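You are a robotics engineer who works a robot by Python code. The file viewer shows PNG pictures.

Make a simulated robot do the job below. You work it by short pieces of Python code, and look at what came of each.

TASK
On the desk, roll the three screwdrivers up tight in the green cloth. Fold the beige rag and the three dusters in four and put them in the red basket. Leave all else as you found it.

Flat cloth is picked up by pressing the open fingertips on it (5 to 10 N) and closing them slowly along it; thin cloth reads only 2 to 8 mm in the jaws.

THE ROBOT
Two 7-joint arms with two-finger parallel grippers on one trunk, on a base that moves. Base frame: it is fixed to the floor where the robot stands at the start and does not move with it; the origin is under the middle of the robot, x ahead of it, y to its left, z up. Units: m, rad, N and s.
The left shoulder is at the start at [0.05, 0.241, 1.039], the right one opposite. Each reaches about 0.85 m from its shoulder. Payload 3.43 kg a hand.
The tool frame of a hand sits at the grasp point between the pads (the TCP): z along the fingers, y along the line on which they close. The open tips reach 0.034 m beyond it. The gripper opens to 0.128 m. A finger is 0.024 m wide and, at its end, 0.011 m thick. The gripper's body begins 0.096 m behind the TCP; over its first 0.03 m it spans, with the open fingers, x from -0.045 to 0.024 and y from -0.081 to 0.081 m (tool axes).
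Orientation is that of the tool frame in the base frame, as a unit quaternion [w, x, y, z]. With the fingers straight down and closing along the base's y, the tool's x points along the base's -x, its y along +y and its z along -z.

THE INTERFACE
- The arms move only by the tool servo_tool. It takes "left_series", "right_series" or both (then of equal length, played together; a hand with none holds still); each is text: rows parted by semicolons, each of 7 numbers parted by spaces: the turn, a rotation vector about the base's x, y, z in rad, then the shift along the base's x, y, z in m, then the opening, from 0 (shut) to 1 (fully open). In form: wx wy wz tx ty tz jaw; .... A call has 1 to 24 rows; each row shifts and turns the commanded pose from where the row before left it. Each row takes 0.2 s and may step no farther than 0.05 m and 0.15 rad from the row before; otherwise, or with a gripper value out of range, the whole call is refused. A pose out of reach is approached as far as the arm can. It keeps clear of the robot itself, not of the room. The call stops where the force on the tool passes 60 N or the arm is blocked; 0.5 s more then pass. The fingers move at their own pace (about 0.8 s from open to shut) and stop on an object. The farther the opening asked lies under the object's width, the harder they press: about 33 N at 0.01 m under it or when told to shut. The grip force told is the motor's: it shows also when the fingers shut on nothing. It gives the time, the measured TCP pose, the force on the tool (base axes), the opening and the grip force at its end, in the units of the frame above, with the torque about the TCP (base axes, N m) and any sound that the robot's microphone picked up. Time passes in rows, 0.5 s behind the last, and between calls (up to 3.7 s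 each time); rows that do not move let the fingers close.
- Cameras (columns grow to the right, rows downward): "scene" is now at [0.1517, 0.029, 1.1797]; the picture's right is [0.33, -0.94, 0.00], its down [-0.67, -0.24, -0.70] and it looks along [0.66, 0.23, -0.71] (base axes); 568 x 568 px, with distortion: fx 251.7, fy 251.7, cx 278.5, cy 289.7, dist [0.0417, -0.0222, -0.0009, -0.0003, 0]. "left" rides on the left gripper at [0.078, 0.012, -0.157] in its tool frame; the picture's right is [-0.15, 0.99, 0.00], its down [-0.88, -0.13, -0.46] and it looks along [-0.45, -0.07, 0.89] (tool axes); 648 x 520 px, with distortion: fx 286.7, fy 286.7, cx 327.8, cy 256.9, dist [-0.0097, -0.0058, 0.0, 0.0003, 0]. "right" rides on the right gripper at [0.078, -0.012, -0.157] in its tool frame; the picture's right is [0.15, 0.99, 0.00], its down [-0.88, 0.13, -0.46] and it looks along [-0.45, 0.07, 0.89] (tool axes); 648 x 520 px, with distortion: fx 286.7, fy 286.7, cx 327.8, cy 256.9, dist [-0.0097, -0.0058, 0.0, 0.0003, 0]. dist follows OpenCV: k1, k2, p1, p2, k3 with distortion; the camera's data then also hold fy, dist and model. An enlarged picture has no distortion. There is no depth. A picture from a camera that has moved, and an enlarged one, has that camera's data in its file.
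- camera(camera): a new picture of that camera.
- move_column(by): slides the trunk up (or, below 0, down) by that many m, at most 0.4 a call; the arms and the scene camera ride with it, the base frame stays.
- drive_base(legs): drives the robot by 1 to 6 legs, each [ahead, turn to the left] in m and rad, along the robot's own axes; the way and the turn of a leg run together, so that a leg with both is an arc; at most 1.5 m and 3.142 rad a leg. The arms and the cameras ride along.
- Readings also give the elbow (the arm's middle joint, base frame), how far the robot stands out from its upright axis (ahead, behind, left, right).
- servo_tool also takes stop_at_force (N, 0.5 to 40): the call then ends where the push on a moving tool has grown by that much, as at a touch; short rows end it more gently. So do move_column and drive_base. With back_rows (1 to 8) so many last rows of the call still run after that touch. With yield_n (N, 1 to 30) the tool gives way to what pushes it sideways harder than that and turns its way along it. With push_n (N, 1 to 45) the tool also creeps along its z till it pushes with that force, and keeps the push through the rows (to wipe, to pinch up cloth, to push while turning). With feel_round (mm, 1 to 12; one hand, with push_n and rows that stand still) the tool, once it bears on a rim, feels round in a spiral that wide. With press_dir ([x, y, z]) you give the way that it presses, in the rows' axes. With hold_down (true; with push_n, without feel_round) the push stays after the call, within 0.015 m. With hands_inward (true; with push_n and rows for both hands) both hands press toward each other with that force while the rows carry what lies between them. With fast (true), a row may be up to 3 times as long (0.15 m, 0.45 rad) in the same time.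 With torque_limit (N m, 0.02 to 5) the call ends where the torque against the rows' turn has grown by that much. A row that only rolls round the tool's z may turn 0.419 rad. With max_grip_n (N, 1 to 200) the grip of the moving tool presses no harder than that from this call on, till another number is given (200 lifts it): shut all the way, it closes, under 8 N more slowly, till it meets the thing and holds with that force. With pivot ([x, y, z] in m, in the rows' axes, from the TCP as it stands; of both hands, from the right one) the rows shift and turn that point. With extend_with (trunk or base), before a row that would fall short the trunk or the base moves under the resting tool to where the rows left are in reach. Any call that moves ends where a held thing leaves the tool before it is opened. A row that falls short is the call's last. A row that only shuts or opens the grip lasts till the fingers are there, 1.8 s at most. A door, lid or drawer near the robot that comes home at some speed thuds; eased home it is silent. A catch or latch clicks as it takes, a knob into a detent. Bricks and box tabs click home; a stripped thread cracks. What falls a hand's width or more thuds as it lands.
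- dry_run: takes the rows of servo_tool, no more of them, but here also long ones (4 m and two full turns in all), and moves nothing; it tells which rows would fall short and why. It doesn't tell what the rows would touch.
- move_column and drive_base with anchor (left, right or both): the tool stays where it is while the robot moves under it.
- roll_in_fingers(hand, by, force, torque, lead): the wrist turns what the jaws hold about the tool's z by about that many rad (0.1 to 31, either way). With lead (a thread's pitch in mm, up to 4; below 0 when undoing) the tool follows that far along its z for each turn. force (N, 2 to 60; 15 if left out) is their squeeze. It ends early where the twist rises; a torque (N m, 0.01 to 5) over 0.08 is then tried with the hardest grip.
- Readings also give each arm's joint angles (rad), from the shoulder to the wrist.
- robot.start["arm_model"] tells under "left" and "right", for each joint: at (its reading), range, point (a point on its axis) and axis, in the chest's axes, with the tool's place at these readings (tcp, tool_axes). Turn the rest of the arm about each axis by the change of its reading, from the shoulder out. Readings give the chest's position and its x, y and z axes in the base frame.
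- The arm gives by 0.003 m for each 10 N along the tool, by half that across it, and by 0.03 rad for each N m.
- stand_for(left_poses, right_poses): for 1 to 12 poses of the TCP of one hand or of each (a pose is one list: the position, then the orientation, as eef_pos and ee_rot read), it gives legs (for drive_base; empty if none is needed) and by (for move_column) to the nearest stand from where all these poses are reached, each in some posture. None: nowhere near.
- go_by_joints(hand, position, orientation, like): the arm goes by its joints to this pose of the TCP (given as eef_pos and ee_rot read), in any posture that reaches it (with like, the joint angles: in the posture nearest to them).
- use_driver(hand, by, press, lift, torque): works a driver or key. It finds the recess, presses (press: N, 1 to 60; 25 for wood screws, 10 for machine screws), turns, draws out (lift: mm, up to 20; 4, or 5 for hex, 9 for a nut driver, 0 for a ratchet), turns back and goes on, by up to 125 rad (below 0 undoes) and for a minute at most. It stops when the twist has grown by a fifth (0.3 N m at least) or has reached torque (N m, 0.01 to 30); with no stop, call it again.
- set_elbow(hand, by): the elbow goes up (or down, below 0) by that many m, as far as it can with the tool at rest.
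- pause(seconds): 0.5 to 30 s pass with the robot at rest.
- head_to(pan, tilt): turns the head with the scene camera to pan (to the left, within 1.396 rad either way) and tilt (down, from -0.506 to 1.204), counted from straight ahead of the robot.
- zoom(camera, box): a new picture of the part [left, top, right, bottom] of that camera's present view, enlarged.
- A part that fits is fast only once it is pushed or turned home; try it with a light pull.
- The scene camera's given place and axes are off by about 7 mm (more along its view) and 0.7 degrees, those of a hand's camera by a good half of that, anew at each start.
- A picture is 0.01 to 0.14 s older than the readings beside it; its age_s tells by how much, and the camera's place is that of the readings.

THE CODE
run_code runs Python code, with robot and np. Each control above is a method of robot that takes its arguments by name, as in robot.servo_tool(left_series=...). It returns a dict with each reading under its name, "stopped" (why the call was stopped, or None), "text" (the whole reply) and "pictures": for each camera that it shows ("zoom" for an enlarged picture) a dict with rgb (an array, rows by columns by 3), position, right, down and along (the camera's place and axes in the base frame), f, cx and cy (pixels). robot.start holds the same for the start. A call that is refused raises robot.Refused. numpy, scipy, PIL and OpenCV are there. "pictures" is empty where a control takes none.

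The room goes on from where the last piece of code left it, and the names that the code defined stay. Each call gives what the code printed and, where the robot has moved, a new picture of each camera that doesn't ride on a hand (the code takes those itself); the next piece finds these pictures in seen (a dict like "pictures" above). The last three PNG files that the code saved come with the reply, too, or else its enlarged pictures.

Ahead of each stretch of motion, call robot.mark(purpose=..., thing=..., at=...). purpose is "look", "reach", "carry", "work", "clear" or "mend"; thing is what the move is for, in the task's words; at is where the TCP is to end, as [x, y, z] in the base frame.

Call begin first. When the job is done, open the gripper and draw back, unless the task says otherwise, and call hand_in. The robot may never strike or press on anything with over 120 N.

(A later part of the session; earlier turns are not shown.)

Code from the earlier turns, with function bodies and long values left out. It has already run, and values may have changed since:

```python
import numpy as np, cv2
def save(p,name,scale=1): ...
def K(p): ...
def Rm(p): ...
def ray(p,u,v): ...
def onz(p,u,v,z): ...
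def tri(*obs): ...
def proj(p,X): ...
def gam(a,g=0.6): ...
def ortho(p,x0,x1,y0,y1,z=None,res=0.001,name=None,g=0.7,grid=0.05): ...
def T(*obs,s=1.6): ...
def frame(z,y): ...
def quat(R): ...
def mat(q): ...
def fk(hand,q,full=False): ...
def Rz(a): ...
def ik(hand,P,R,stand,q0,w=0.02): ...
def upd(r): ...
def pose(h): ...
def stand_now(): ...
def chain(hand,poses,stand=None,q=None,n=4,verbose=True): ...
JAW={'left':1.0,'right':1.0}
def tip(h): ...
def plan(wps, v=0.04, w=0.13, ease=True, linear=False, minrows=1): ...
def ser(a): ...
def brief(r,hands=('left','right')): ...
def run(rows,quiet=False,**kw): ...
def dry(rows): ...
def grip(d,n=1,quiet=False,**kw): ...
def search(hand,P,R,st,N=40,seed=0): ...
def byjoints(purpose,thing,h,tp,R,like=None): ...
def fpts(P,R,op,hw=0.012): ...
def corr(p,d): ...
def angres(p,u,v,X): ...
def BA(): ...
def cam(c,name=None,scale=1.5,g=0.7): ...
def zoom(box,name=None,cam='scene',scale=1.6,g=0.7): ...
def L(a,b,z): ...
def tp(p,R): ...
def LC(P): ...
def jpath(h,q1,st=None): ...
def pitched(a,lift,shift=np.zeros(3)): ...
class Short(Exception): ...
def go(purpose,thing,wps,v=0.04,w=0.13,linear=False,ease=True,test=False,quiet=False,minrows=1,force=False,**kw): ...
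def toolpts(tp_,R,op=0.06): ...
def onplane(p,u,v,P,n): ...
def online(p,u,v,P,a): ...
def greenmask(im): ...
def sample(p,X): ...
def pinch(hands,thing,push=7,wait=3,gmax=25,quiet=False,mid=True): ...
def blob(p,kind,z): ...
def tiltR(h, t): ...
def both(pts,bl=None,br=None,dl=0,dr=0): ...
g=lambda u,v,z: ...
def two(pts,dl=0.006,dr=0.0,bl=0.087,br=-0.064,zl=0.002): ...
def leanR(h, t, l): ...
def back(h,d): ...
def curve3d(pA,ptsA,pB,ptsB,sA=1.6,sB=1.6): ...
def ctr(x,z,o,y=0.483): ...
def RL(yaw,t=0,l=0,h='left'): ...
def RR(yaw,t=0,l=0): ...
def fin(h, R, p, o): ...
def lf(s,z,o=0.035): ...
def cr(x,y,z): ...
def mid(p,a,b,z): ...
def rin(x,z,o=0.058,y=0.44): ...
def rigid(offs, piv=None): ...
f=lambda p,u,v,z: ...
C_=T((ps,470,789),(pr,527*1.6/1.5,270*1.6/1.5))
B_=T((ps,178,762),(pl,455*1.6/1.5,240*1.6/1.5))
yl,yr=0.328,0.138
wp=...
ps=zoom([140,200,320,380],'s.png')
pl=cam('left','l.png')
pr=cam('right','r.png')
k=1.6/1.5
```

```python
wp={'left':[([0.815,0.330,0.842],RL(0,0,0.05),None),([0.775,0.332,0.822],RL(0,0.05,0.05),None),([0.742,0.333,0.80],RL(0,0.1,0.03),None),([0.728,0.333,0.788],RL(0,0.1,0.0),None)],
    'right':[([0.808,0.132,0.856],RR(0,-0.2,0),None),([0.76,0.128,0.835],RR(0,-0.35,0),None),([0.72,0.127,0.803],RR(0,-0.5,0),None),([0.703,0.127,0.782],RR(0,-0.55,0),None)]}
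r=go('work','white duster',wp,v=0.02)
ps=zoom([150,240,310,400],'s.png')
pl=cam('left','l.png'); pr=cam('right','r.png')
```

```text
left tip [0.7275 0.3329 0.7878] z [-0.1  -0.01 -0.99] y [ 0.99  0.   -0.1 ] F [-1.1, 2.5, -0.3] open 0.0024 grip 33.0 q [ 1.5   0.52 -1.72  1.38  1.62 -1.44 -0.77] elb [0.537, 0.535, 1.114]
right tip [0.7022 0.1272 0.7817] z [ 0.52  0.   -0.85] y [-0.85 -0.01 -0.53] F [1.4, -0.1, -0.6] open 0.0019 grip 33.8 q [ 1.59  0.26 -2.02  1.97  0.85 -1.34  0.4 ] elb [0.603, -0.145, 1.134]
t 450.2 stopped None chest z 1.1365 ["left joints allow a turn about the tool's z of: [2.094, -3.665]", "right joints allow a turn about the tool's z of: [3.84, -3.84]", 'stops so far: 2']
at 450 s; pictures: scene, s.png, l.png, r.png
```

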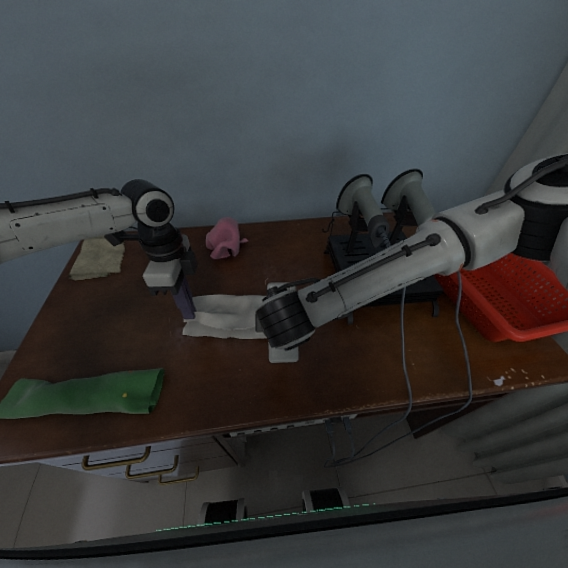

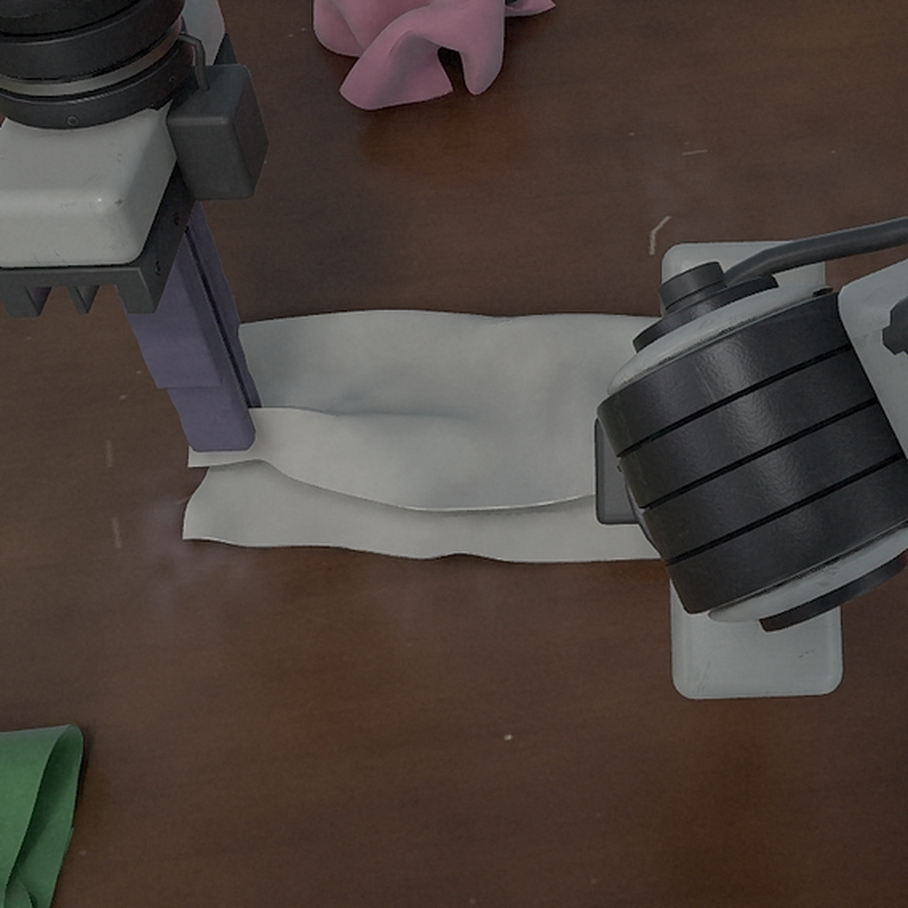

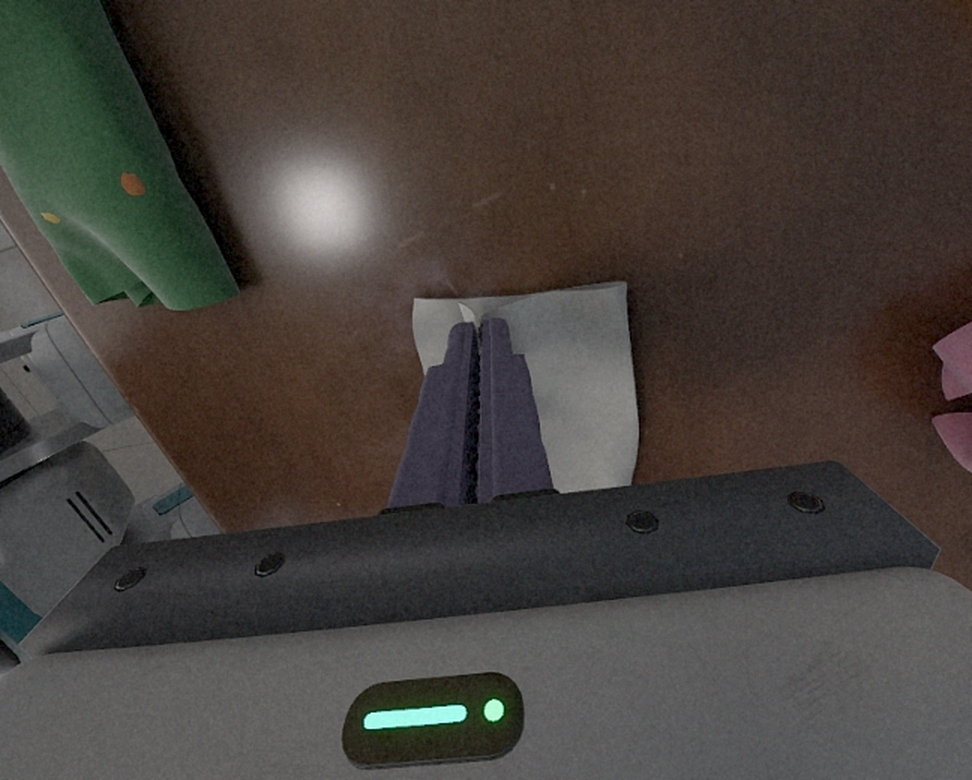

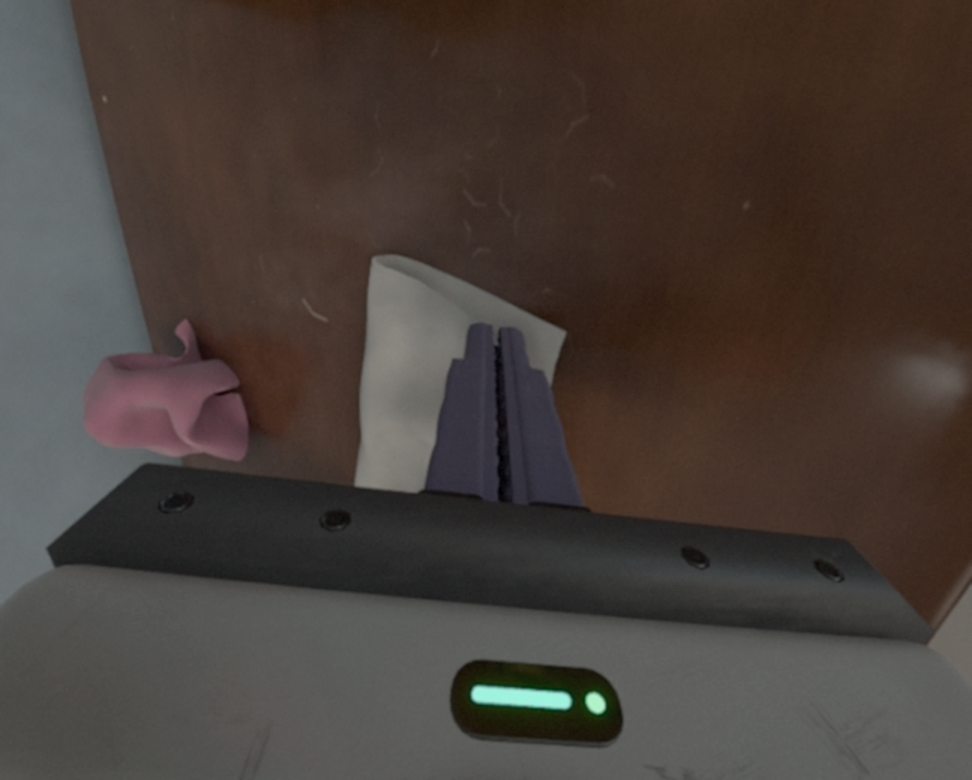

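```python
print('B',onz(pl,413/1.5,298/1.5,0.762),'foldL',onz(pl,627/1.5,282/1.5,0.768))
print('C',onz(pr,566/1.5,332/1.5,0.762),'foldR',onz(pr,372/1.5,260/1.5,0.768))
print('A',T((ps,188,466),(pl,458*k,303*k)))
zl=zoom([240,140,440,300],'l.png',cam='left'); zr=zoom([220,140,420,300],'r.png',cam='right')
```

```text
B [0.692  0.3518 0.762 ] foldL [0.7972 0.349  0.768 ]
C [0.6751 0.1143 0.762 ] foldR [0.7954 0.1075 0.768 ]
A (array([0.7174, 0.3511, 0.776 ]), [0.0006, 0.0006])
at 450 s; pictures: l.png, r.png
```

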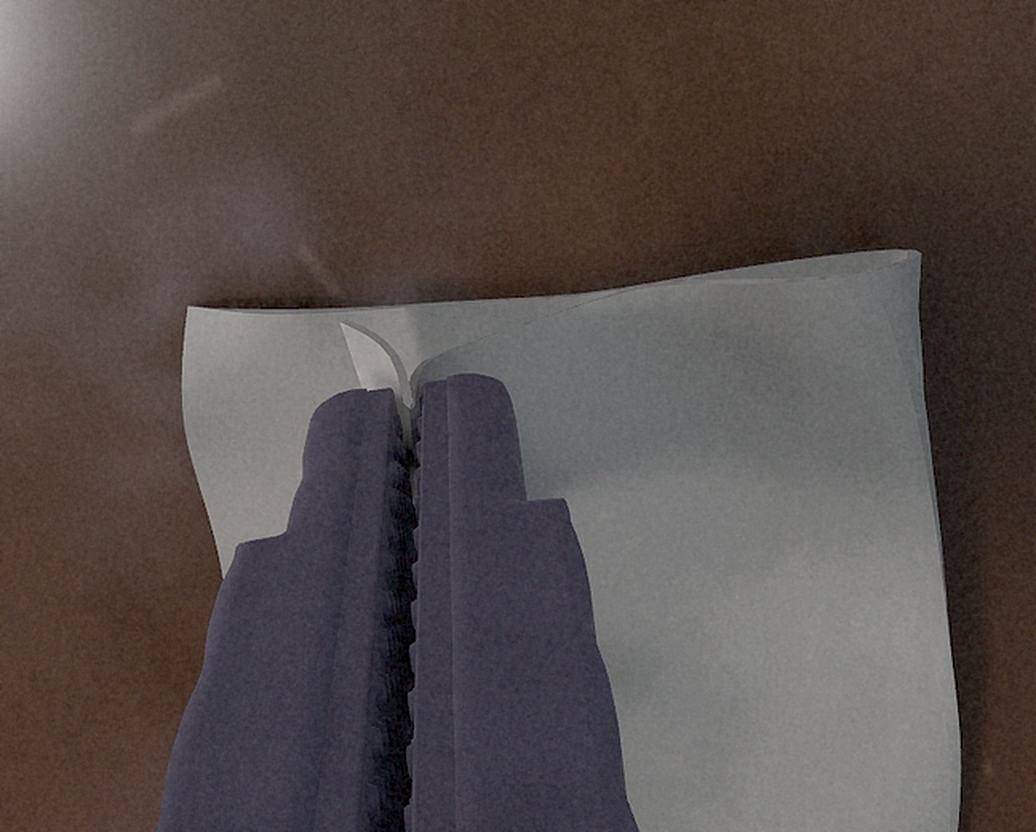

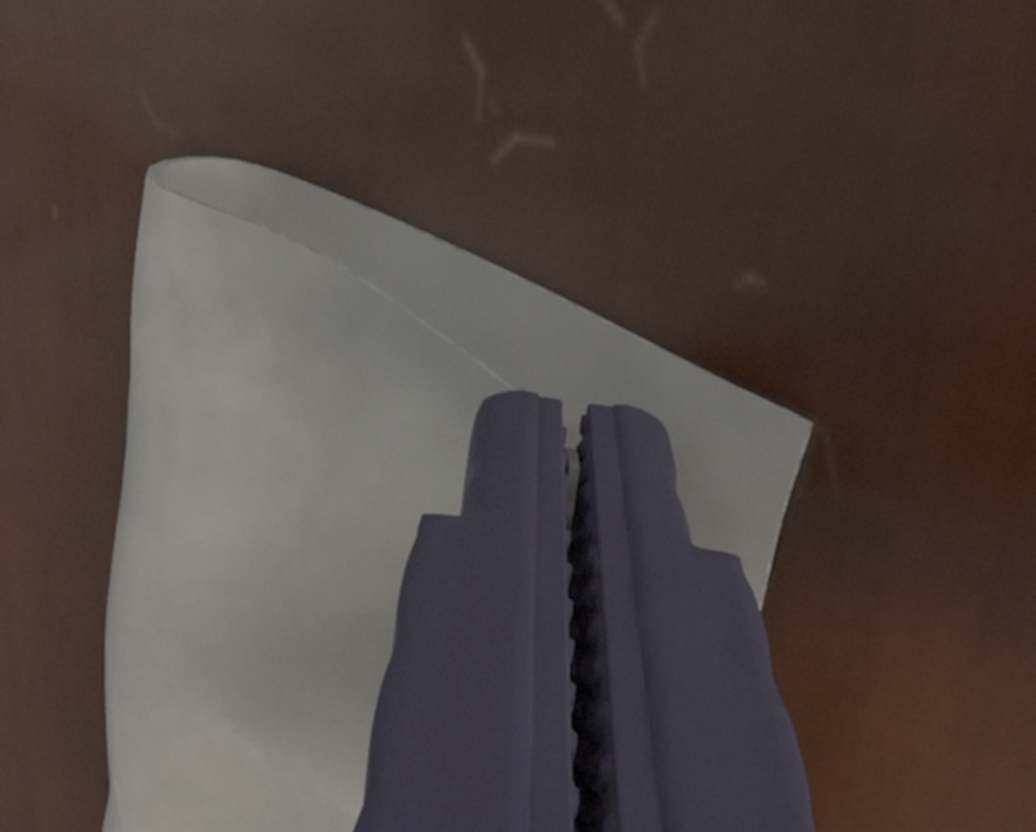

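```python
r=go('work','white duster',{'left':[([0.729,0.334,0.777],RL(0,0.05,0),None)],'right':[([0.701,0.119,0.778],RR(0,-0.58,0),None)]},v=0.01,quiet=True)
robot.mark(purpose='clear',thing='white duster',at=[float(x) for x in pose('left')[0]])
grip({'left':0.035,'right':0.025},max_grip_n=200,quiet=True)
r=go('clear','white duster',{'left':[([0.729,0.336,0.81],None,None),([0.74,0.40,0.90],RL(0,-0.1,0.2),0.048)],
   'right':[([0.672,0.117,0.805],None,None),([0.68,0.14,0.87],RR(0.3,-0.2,0.25),0.048)]},v=0.03)
ps=zoom([150,240,310,400],'s.png')
pl=cam('left','l.png'); pr=cam('right','r.png')
```

```text
left tip [0.7394 0.4004 0.8996] z [ 0.1  -0.2  -0.98] y [0.99 0.02 0.1 ] F [0.6, 0.5, -1.1] open 0.0485 grip 0.2 q [ 1.63  0.89 -1.56  1.61  1.7  -1.42 -0.9 ] elb [0.4641, 0.622, 1.147]
right tip [0.6799 0.1407 0.8708] z [ 0.11  0.3  -0.95] y [-0.95 -0.24 -0.19] F [0.1, -1.6, -2.1] open 0.049 grip 0.1 q [ 1.72  0.55 -1.77  1.9   1.59 -1.1  -0.44] elb [0.576, -0.228, 1.171]
t 454.3 stopped None chest z 1.1341 ["left joints allow a turn about the tool's z of: [2.094, -3.84]", "right joints allow a turn about the tool's z of: [3.316, -2.443]", 'stops so far: 2']
at 454 s; pictures: scene, s.png, l.png, r.png
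```

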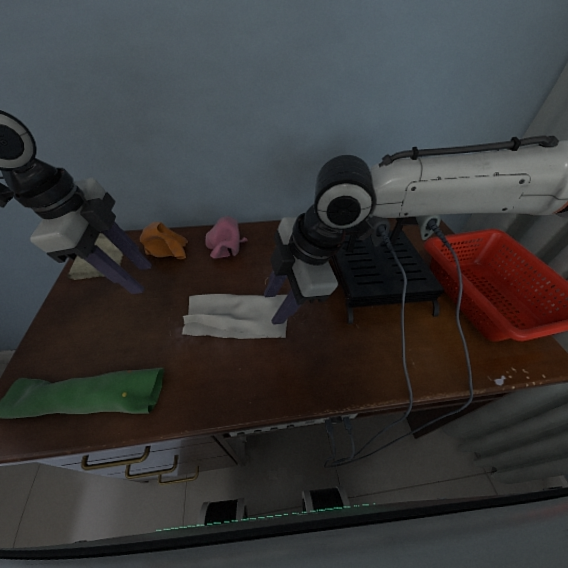

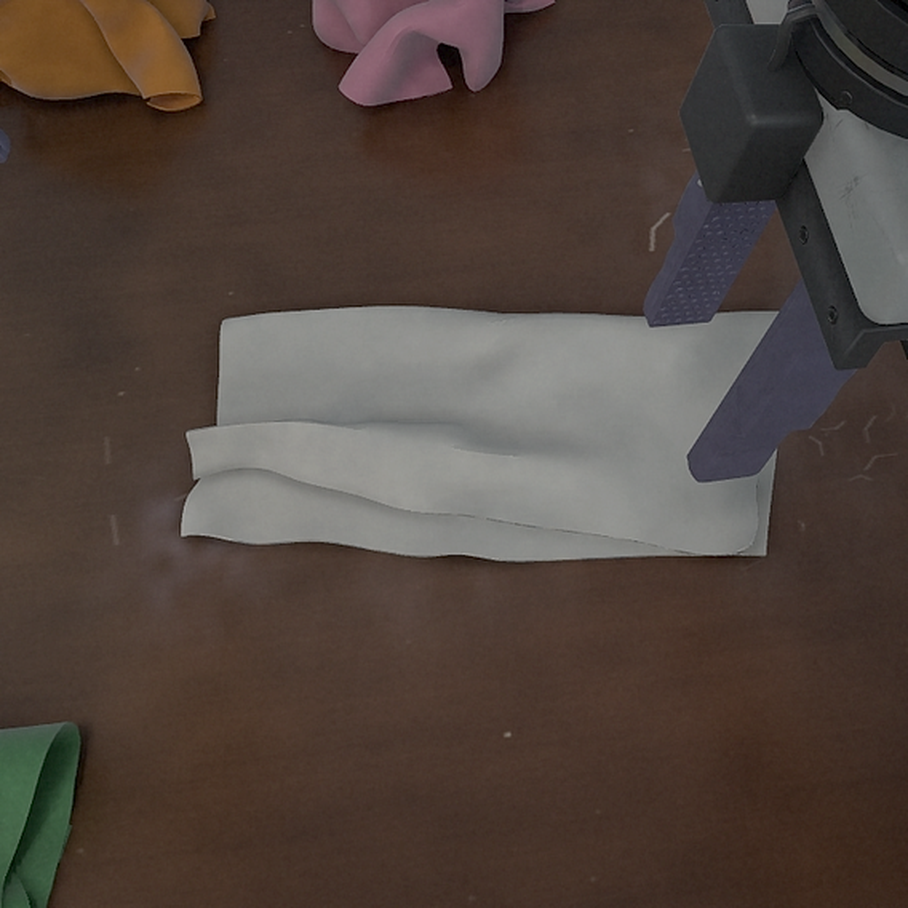

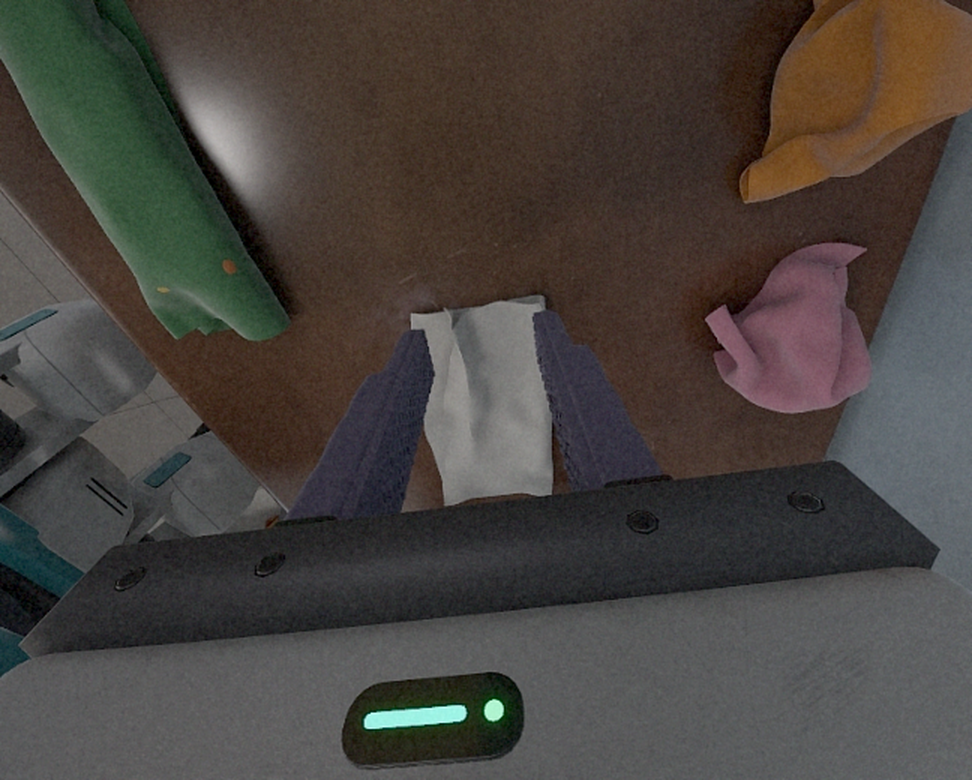

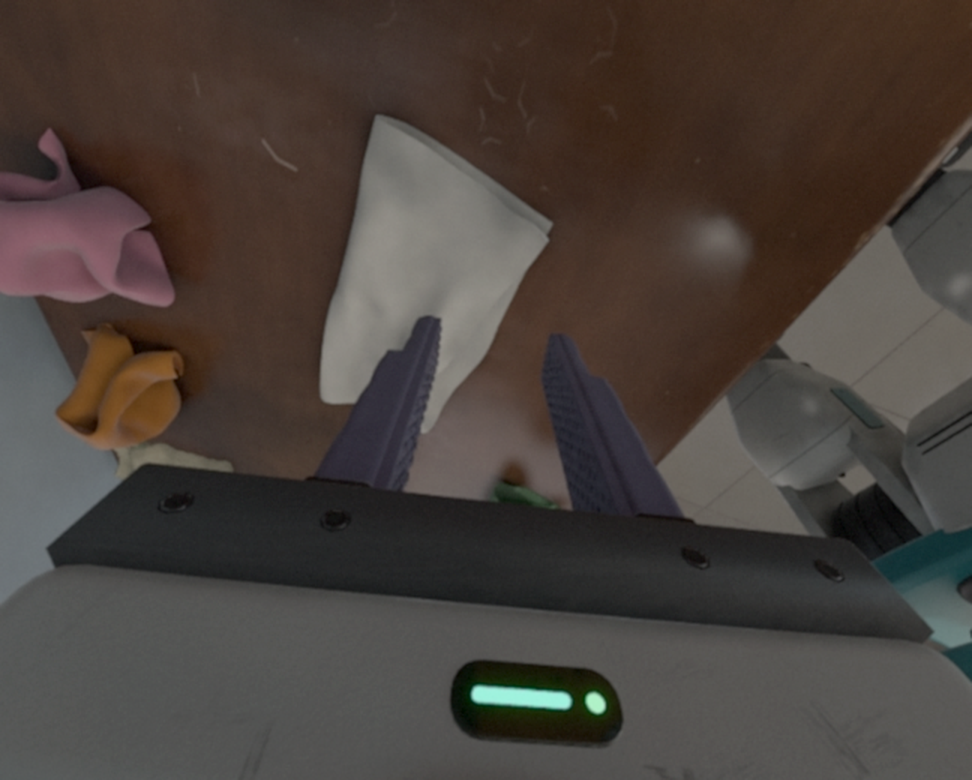

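```python
ps2=zoom([170,290,235,350],'s.png'); zl=zoom([255,175,385,290],'l.png',cam='left'); zr=zoom([190,180,330,310],'r.png',cam='right')
```

```text
at 454 s; pictures: s.png, l.png, r.png
```

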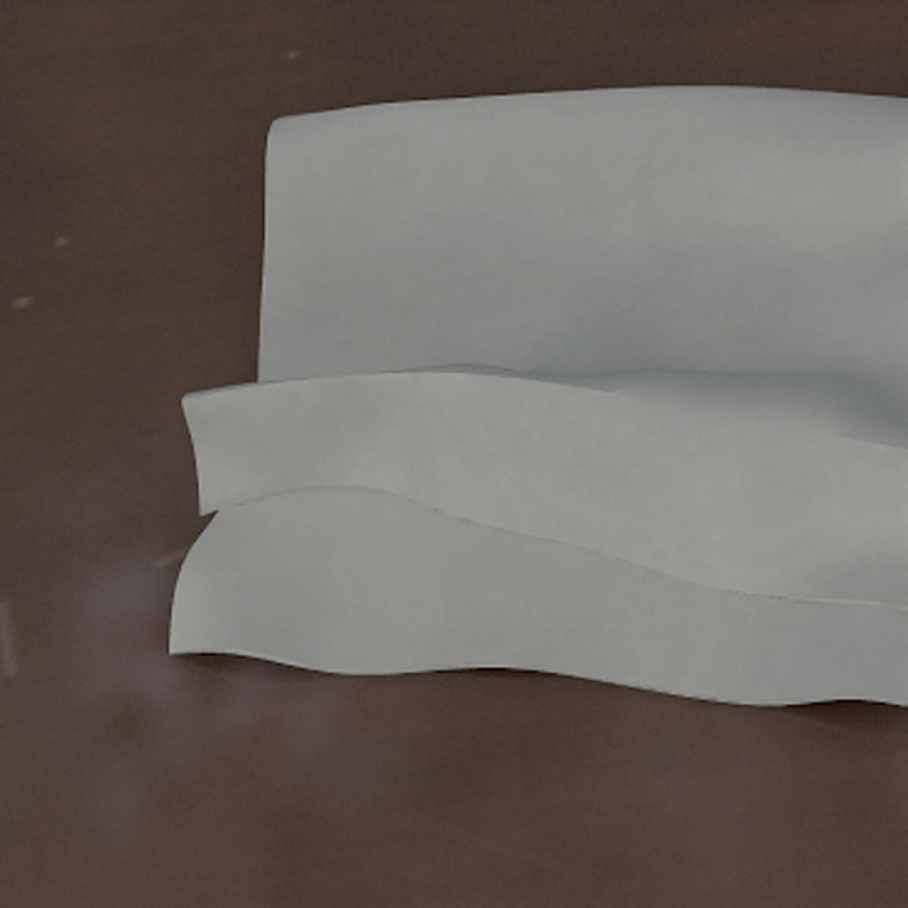

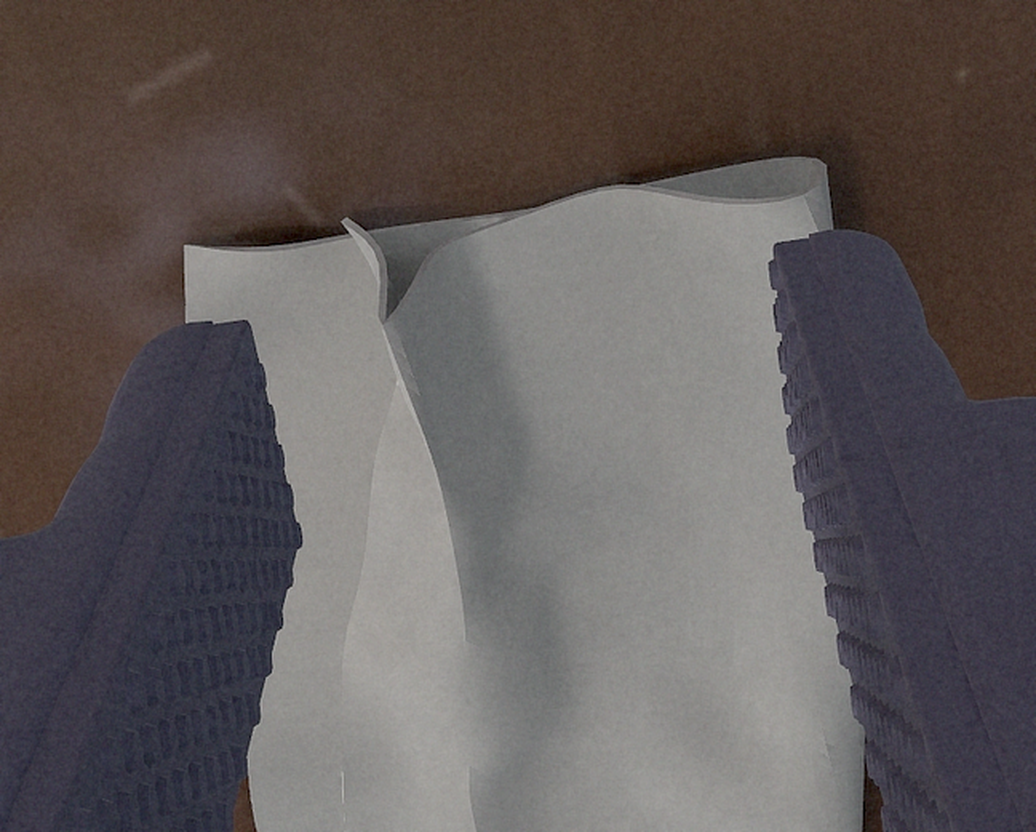

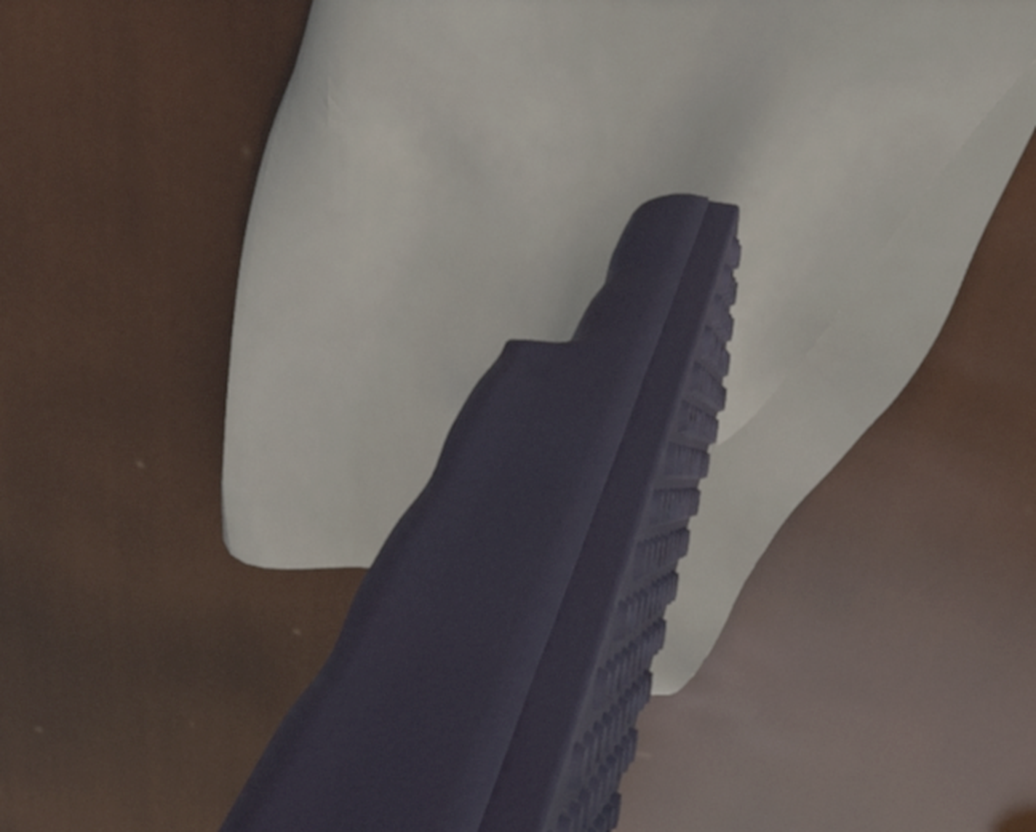

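```python
print('apex end',T((ps2,183,398),(zl,385,322)),'A',T((ps2,201,515),(zl,343,220)),'B',T((ps2,170,654),(zl,186,246)))
print(curve3d(ps2,[(183,398),(300,378),(465,366),(620,388)],zl,[(385,322),(398,380),(435,465),(455,530),(465,600),(467,700)],1.6,1.6))
for n,(u,v) in dict(B=(181,536),C=(767,555),FL=(221,321),Fm=(500,314),Em=(480,558)).items(): print(n,f(ps,u,v,0.762 if n[0]!='F' else 0.77))
print('FR',onz(pr,376/1.5,118/1.5,0.768),'C',onz(pr,553/1.5,224/1.5,0.762))
pb=zoom([410,200,568,358],'b.png')
```

```text
apex end (array([0.7221, 0.3482, 0.7907]), [0.0005, 0.0005]) A (array([0.7176, 0.352 , 0.7627]), [0.0005, 0.0005]) B (array([0.6915, 0.3519, 0.7616]), [0.0006, 0.0006])
[0.7218 0.3485 0.7905] 4.0
[0.7241 0.3295 0.792 ] 0.3
[0.7264 0.3032 0.791 ] 0.3
[0.7244 0.2784 0.7865] 0.2
[[0.7218 0.3485 0.7905]
 [0.7241 0.3295 0.792 ]
 [0.7264 0.3032 0.791 ]
 [0.7244 0.2784 0.7865]]
B [0.6907 0.3521 0.762 ]
C [0.6746 0.1147 0.762 ]
FL [0.7964 0.3543 0.77  ]
Fm [0.7967 0.2294 0.77  ]
Em [0.6768 0.2301 0.762 ]
FR [0.7946 0.1039 0.768 ] C [0.6753 0.1136 0.762 ]
at 454 s; pictures: b.png
```

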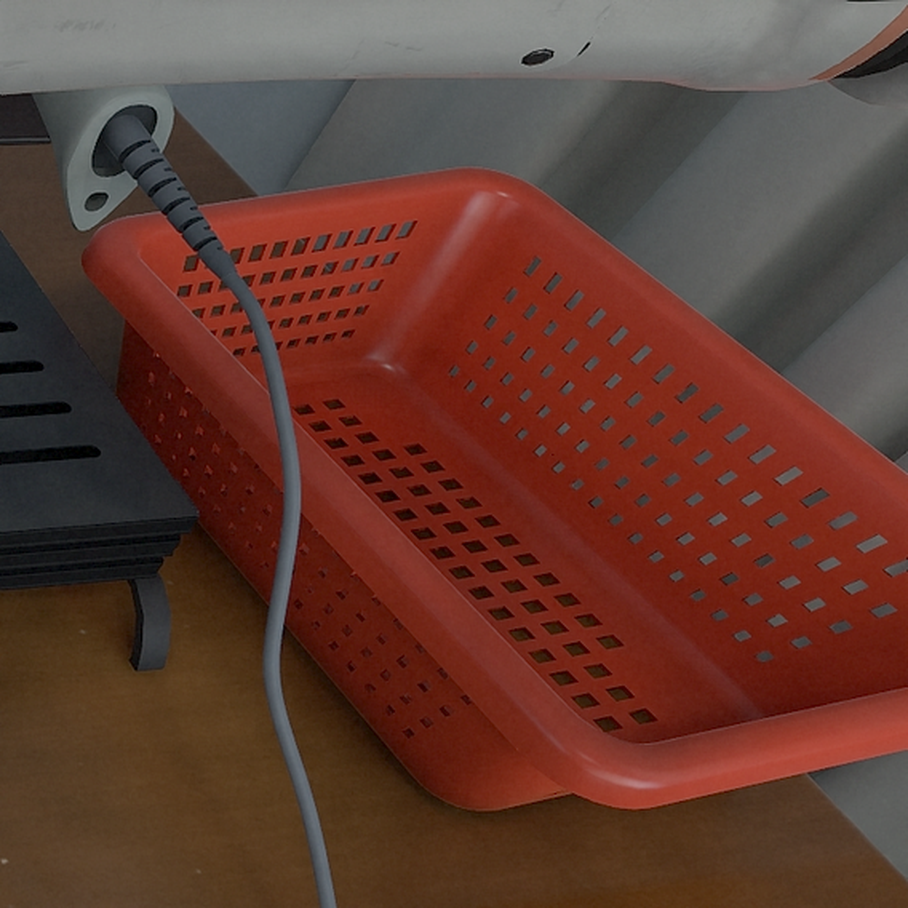

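```python
wp={'right':[([0.72,0.15,0.80],RR(0,0,0.1),0.04),([0.722,0.15,0.767],RR(0,0,0.08),0.04)],
    'left':[([0.722,0.29,0.84],RL(0,0,0.6),0.0),([0.712,0.245,0.80],RL(0,0,0.7),0.0)]}
r=go('reach','white duster',wp,v=0.035,quiet=True)
robot.mark(purpose='work',thing='white duster',at=[float(x) for x in pose('right')[0]])
r=run({'right':np.array([[0,0,0,0,0,0,JAW['right']]]*2)},push_n=6,hold_down=True)
r=go('work','white duster',{'left':[([0.712,0.243,0.7715],None,None),([0.714,0.265,0.7705],None,None),([0.716,0.30,0.7705],None,None)]},v=0.015)
ps2=zoom([170,280,250,360],'s.png'); zl=zoom([230,130,430,290],'l.png',cam='left')
```

```text
right tip [0.7218 0.1492 0.764 ] z [ 0.    0.07 -1.  ] y [-1.  0. -0.] F [0.7, -1.3, 1.7] open 0.0399 grip 0.1 q [ 1.56  0.23 -1.88  1.4   1.64 -1.19 -0.36] elb [0.604, -0.133, 1.123]
t 456.8 stopped None chest z 1.1333 ["right joints allow a turn about the tool's z of: [3.316, -2.618]", 'stops so far: 2']
left tip [0.716  0.3006 0.771 ] z [-0.   -0.64 -0.77] y [ 1.  0. -0.] F [0.5, 0.8, -0.3] open 0.0 grip 25.5 q [ 1.19  0.84 -1.49  1.44  2.03 -1.03 -1.28] elb [0.461, 0.612, 1.053]
t 458.8 stopped None chest z 1.1338 ["left joints allow a turn about the tool's z of: [1.745, -4.712]", 'stops so far: 2']
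at 459 s; pictures: scene, s.png, l.png
```

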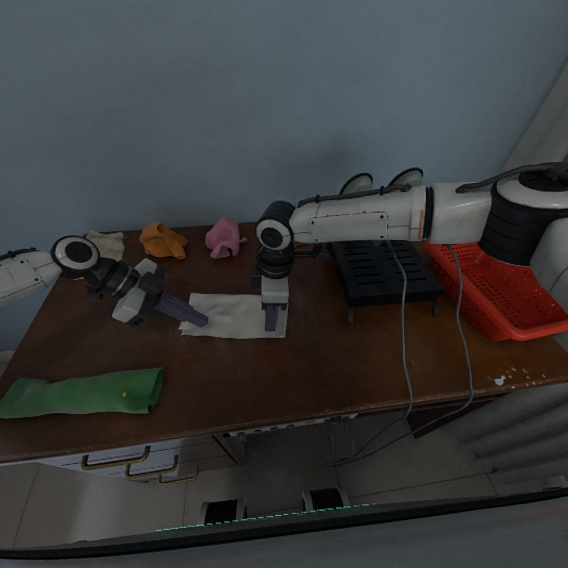

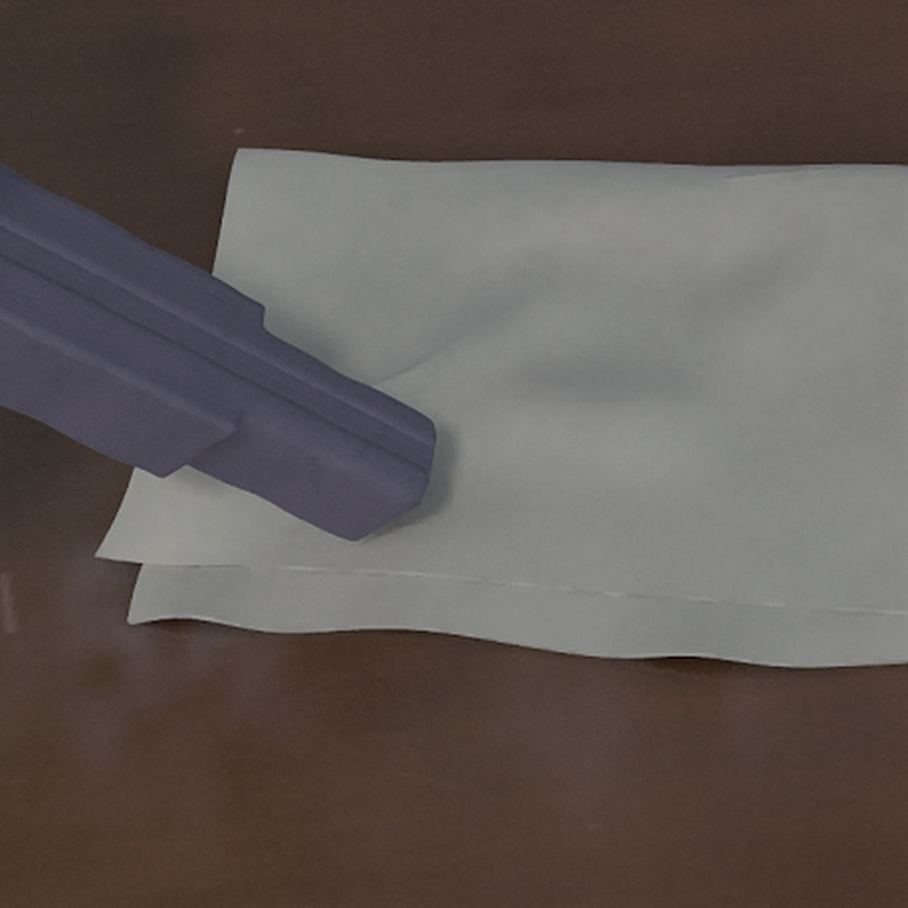

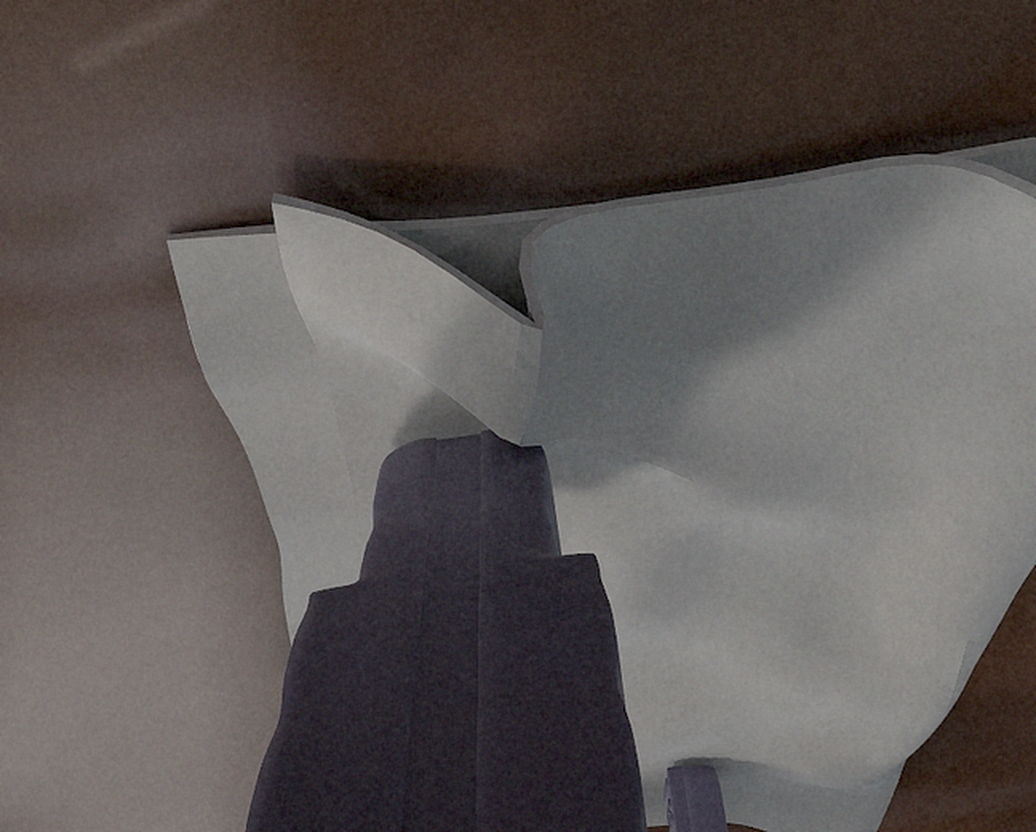

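```python
r=go('work','white duster',{'left':[([0.715,0.325,0.7705],None,None),([0.710,0.352,0.771],None,None),([0.708,0.372,0.778],None,None)]},v=0.012,quiet=True)
r=go('clear','white duster',{'left':[([0.72,0.40,0.83],RL(0,0,0.5),0.02),([0.75,0.44,0.90],RL(0,-0.15,0.25),0.04)]},v=0.04)
ps=zoom([150,240,310,400],'s.png'); zl=zoom([230,130,430,330],'l.png',cam='left')
```

```text
left tip [0.7499 0.4405 0.9   ] z [ 0.15 -0.25 -0.96] y [0.99 0.04 0.14] F [0.9, 0.6, -1.3] open 0.0403 grip 0.0 q [ 1.57  0.98 -1.49  1.56  1.72 -1.39 -1.04] elb [0.441, 0.64, 1.135]
t 462.8 stopped None chest z 1.1344 ["left joints allow a turn about the tool's z of: [1.92, -4.014]", 'stops so far: 2']
at 463 s; pictures: scene, s.png, l.png
```

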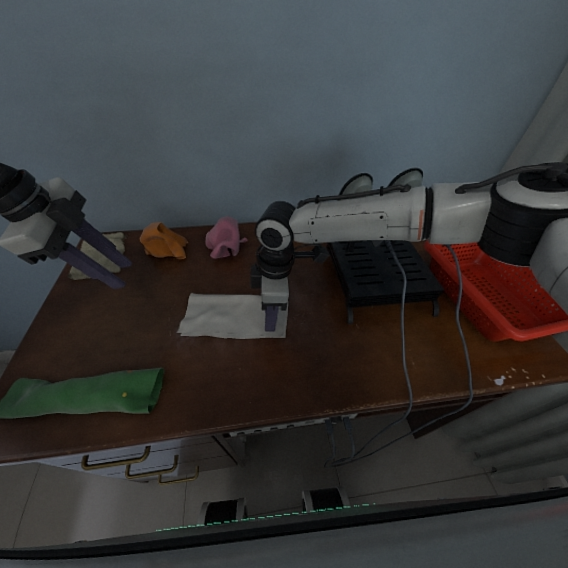

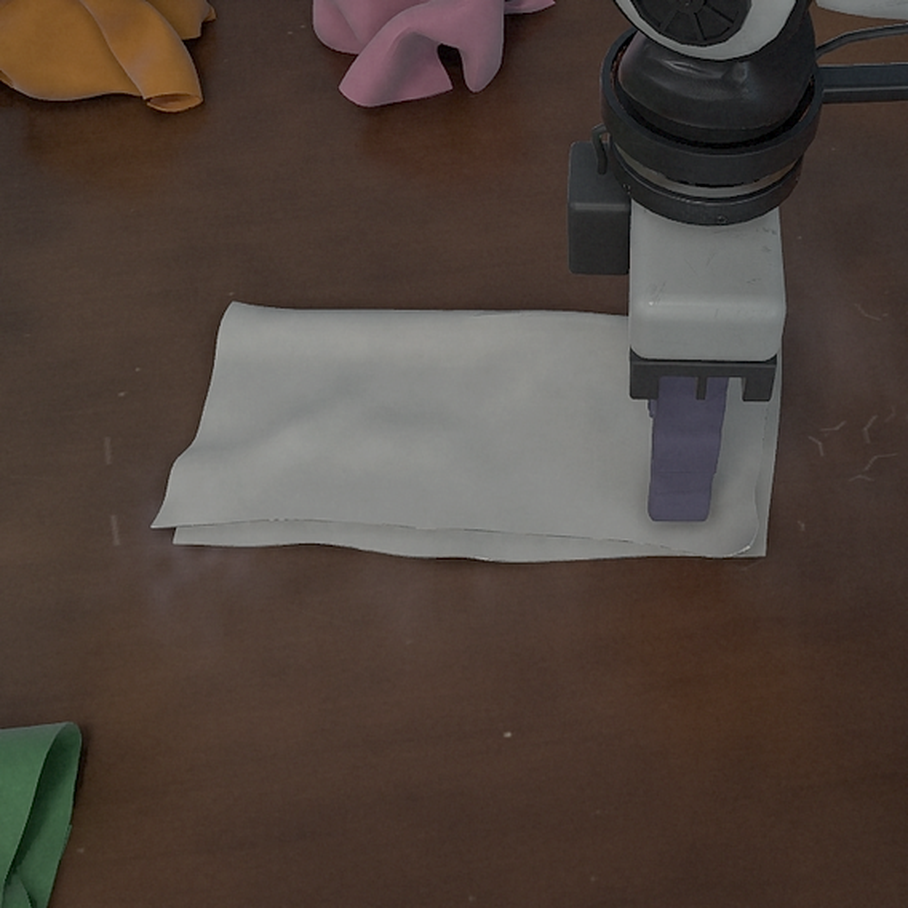

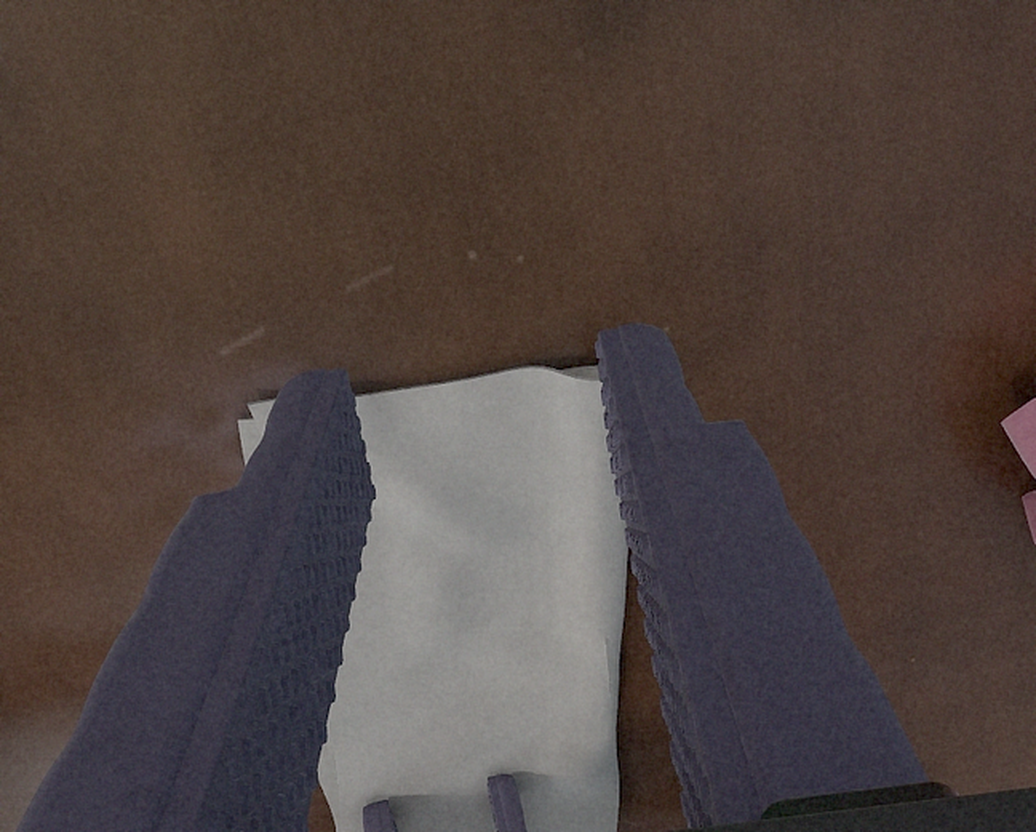

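```python
print(f(ps,151,527,0.763),f(ps,173,544,0.762),f(ps,233,302,0.77),f(ps,767,555,0.762))
wp={'right':[([0.724,0.155,0.795],RR(0.15,0,0.05),0.045),([0.737,0.225,0.80],RR(1.35,0,0),0.052),([0.738,0.2325,0.785],RR(np.pi/2,0,0),0.052),([0.738,0.2325,0.767],None,None)]}
r=go('reach','white duster',wp,v=0.03,w=0.14)
r=pinch(['right'],'white duster',push=8.5,wait=2,gmax=12)
ps=zoom([150,240,310,400],'s.png'); zr=zoom([200,120,460,330],'r.png',cam='right')
```

```text
[0.6949 0.365  0.763 ] [0.6873 0.3548 0.762 ] [0.8078 0.3512 0.77  ] [0.6747 0.1147 0.762 ]
right tip [0.7372 0.2329 0.7642] z [-0. -0. -1.] y [ 0.01 -1.    0.  ] F [1.1, -0.7, 0.4] open 0.05 grip 0.1 q [ 1.47 -0.13 -1.8   0.93  1.62 -1.34 -2.02] elb [0.594, -0.022, 1.102]
t 466.4 stopped None chest z 1.1374 ["right joints allow a turn about the tool's z of: [5.061, -0.873]", 'stops so far: 2']
right tip [0.7382 0.2323 0.7625] z [ 0.  0. -1.] y [ 0.01 -1.    0.  ] F [2.3, -0.4, 9.3] open 0.0116 grip 10.1 q [ 1.46 -0.13 -1.8   0.93  1.61 -1.34 -2.02] elb [0.594, -0.022, 1.1011]
t 470.8 stopped None chest z 1.1374 ["right joints allow a turn about the tool's z of: [5.061, -0.873]", 'stops so far: 2']
at 471 s; pictures: scene, s.png, r.png
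```

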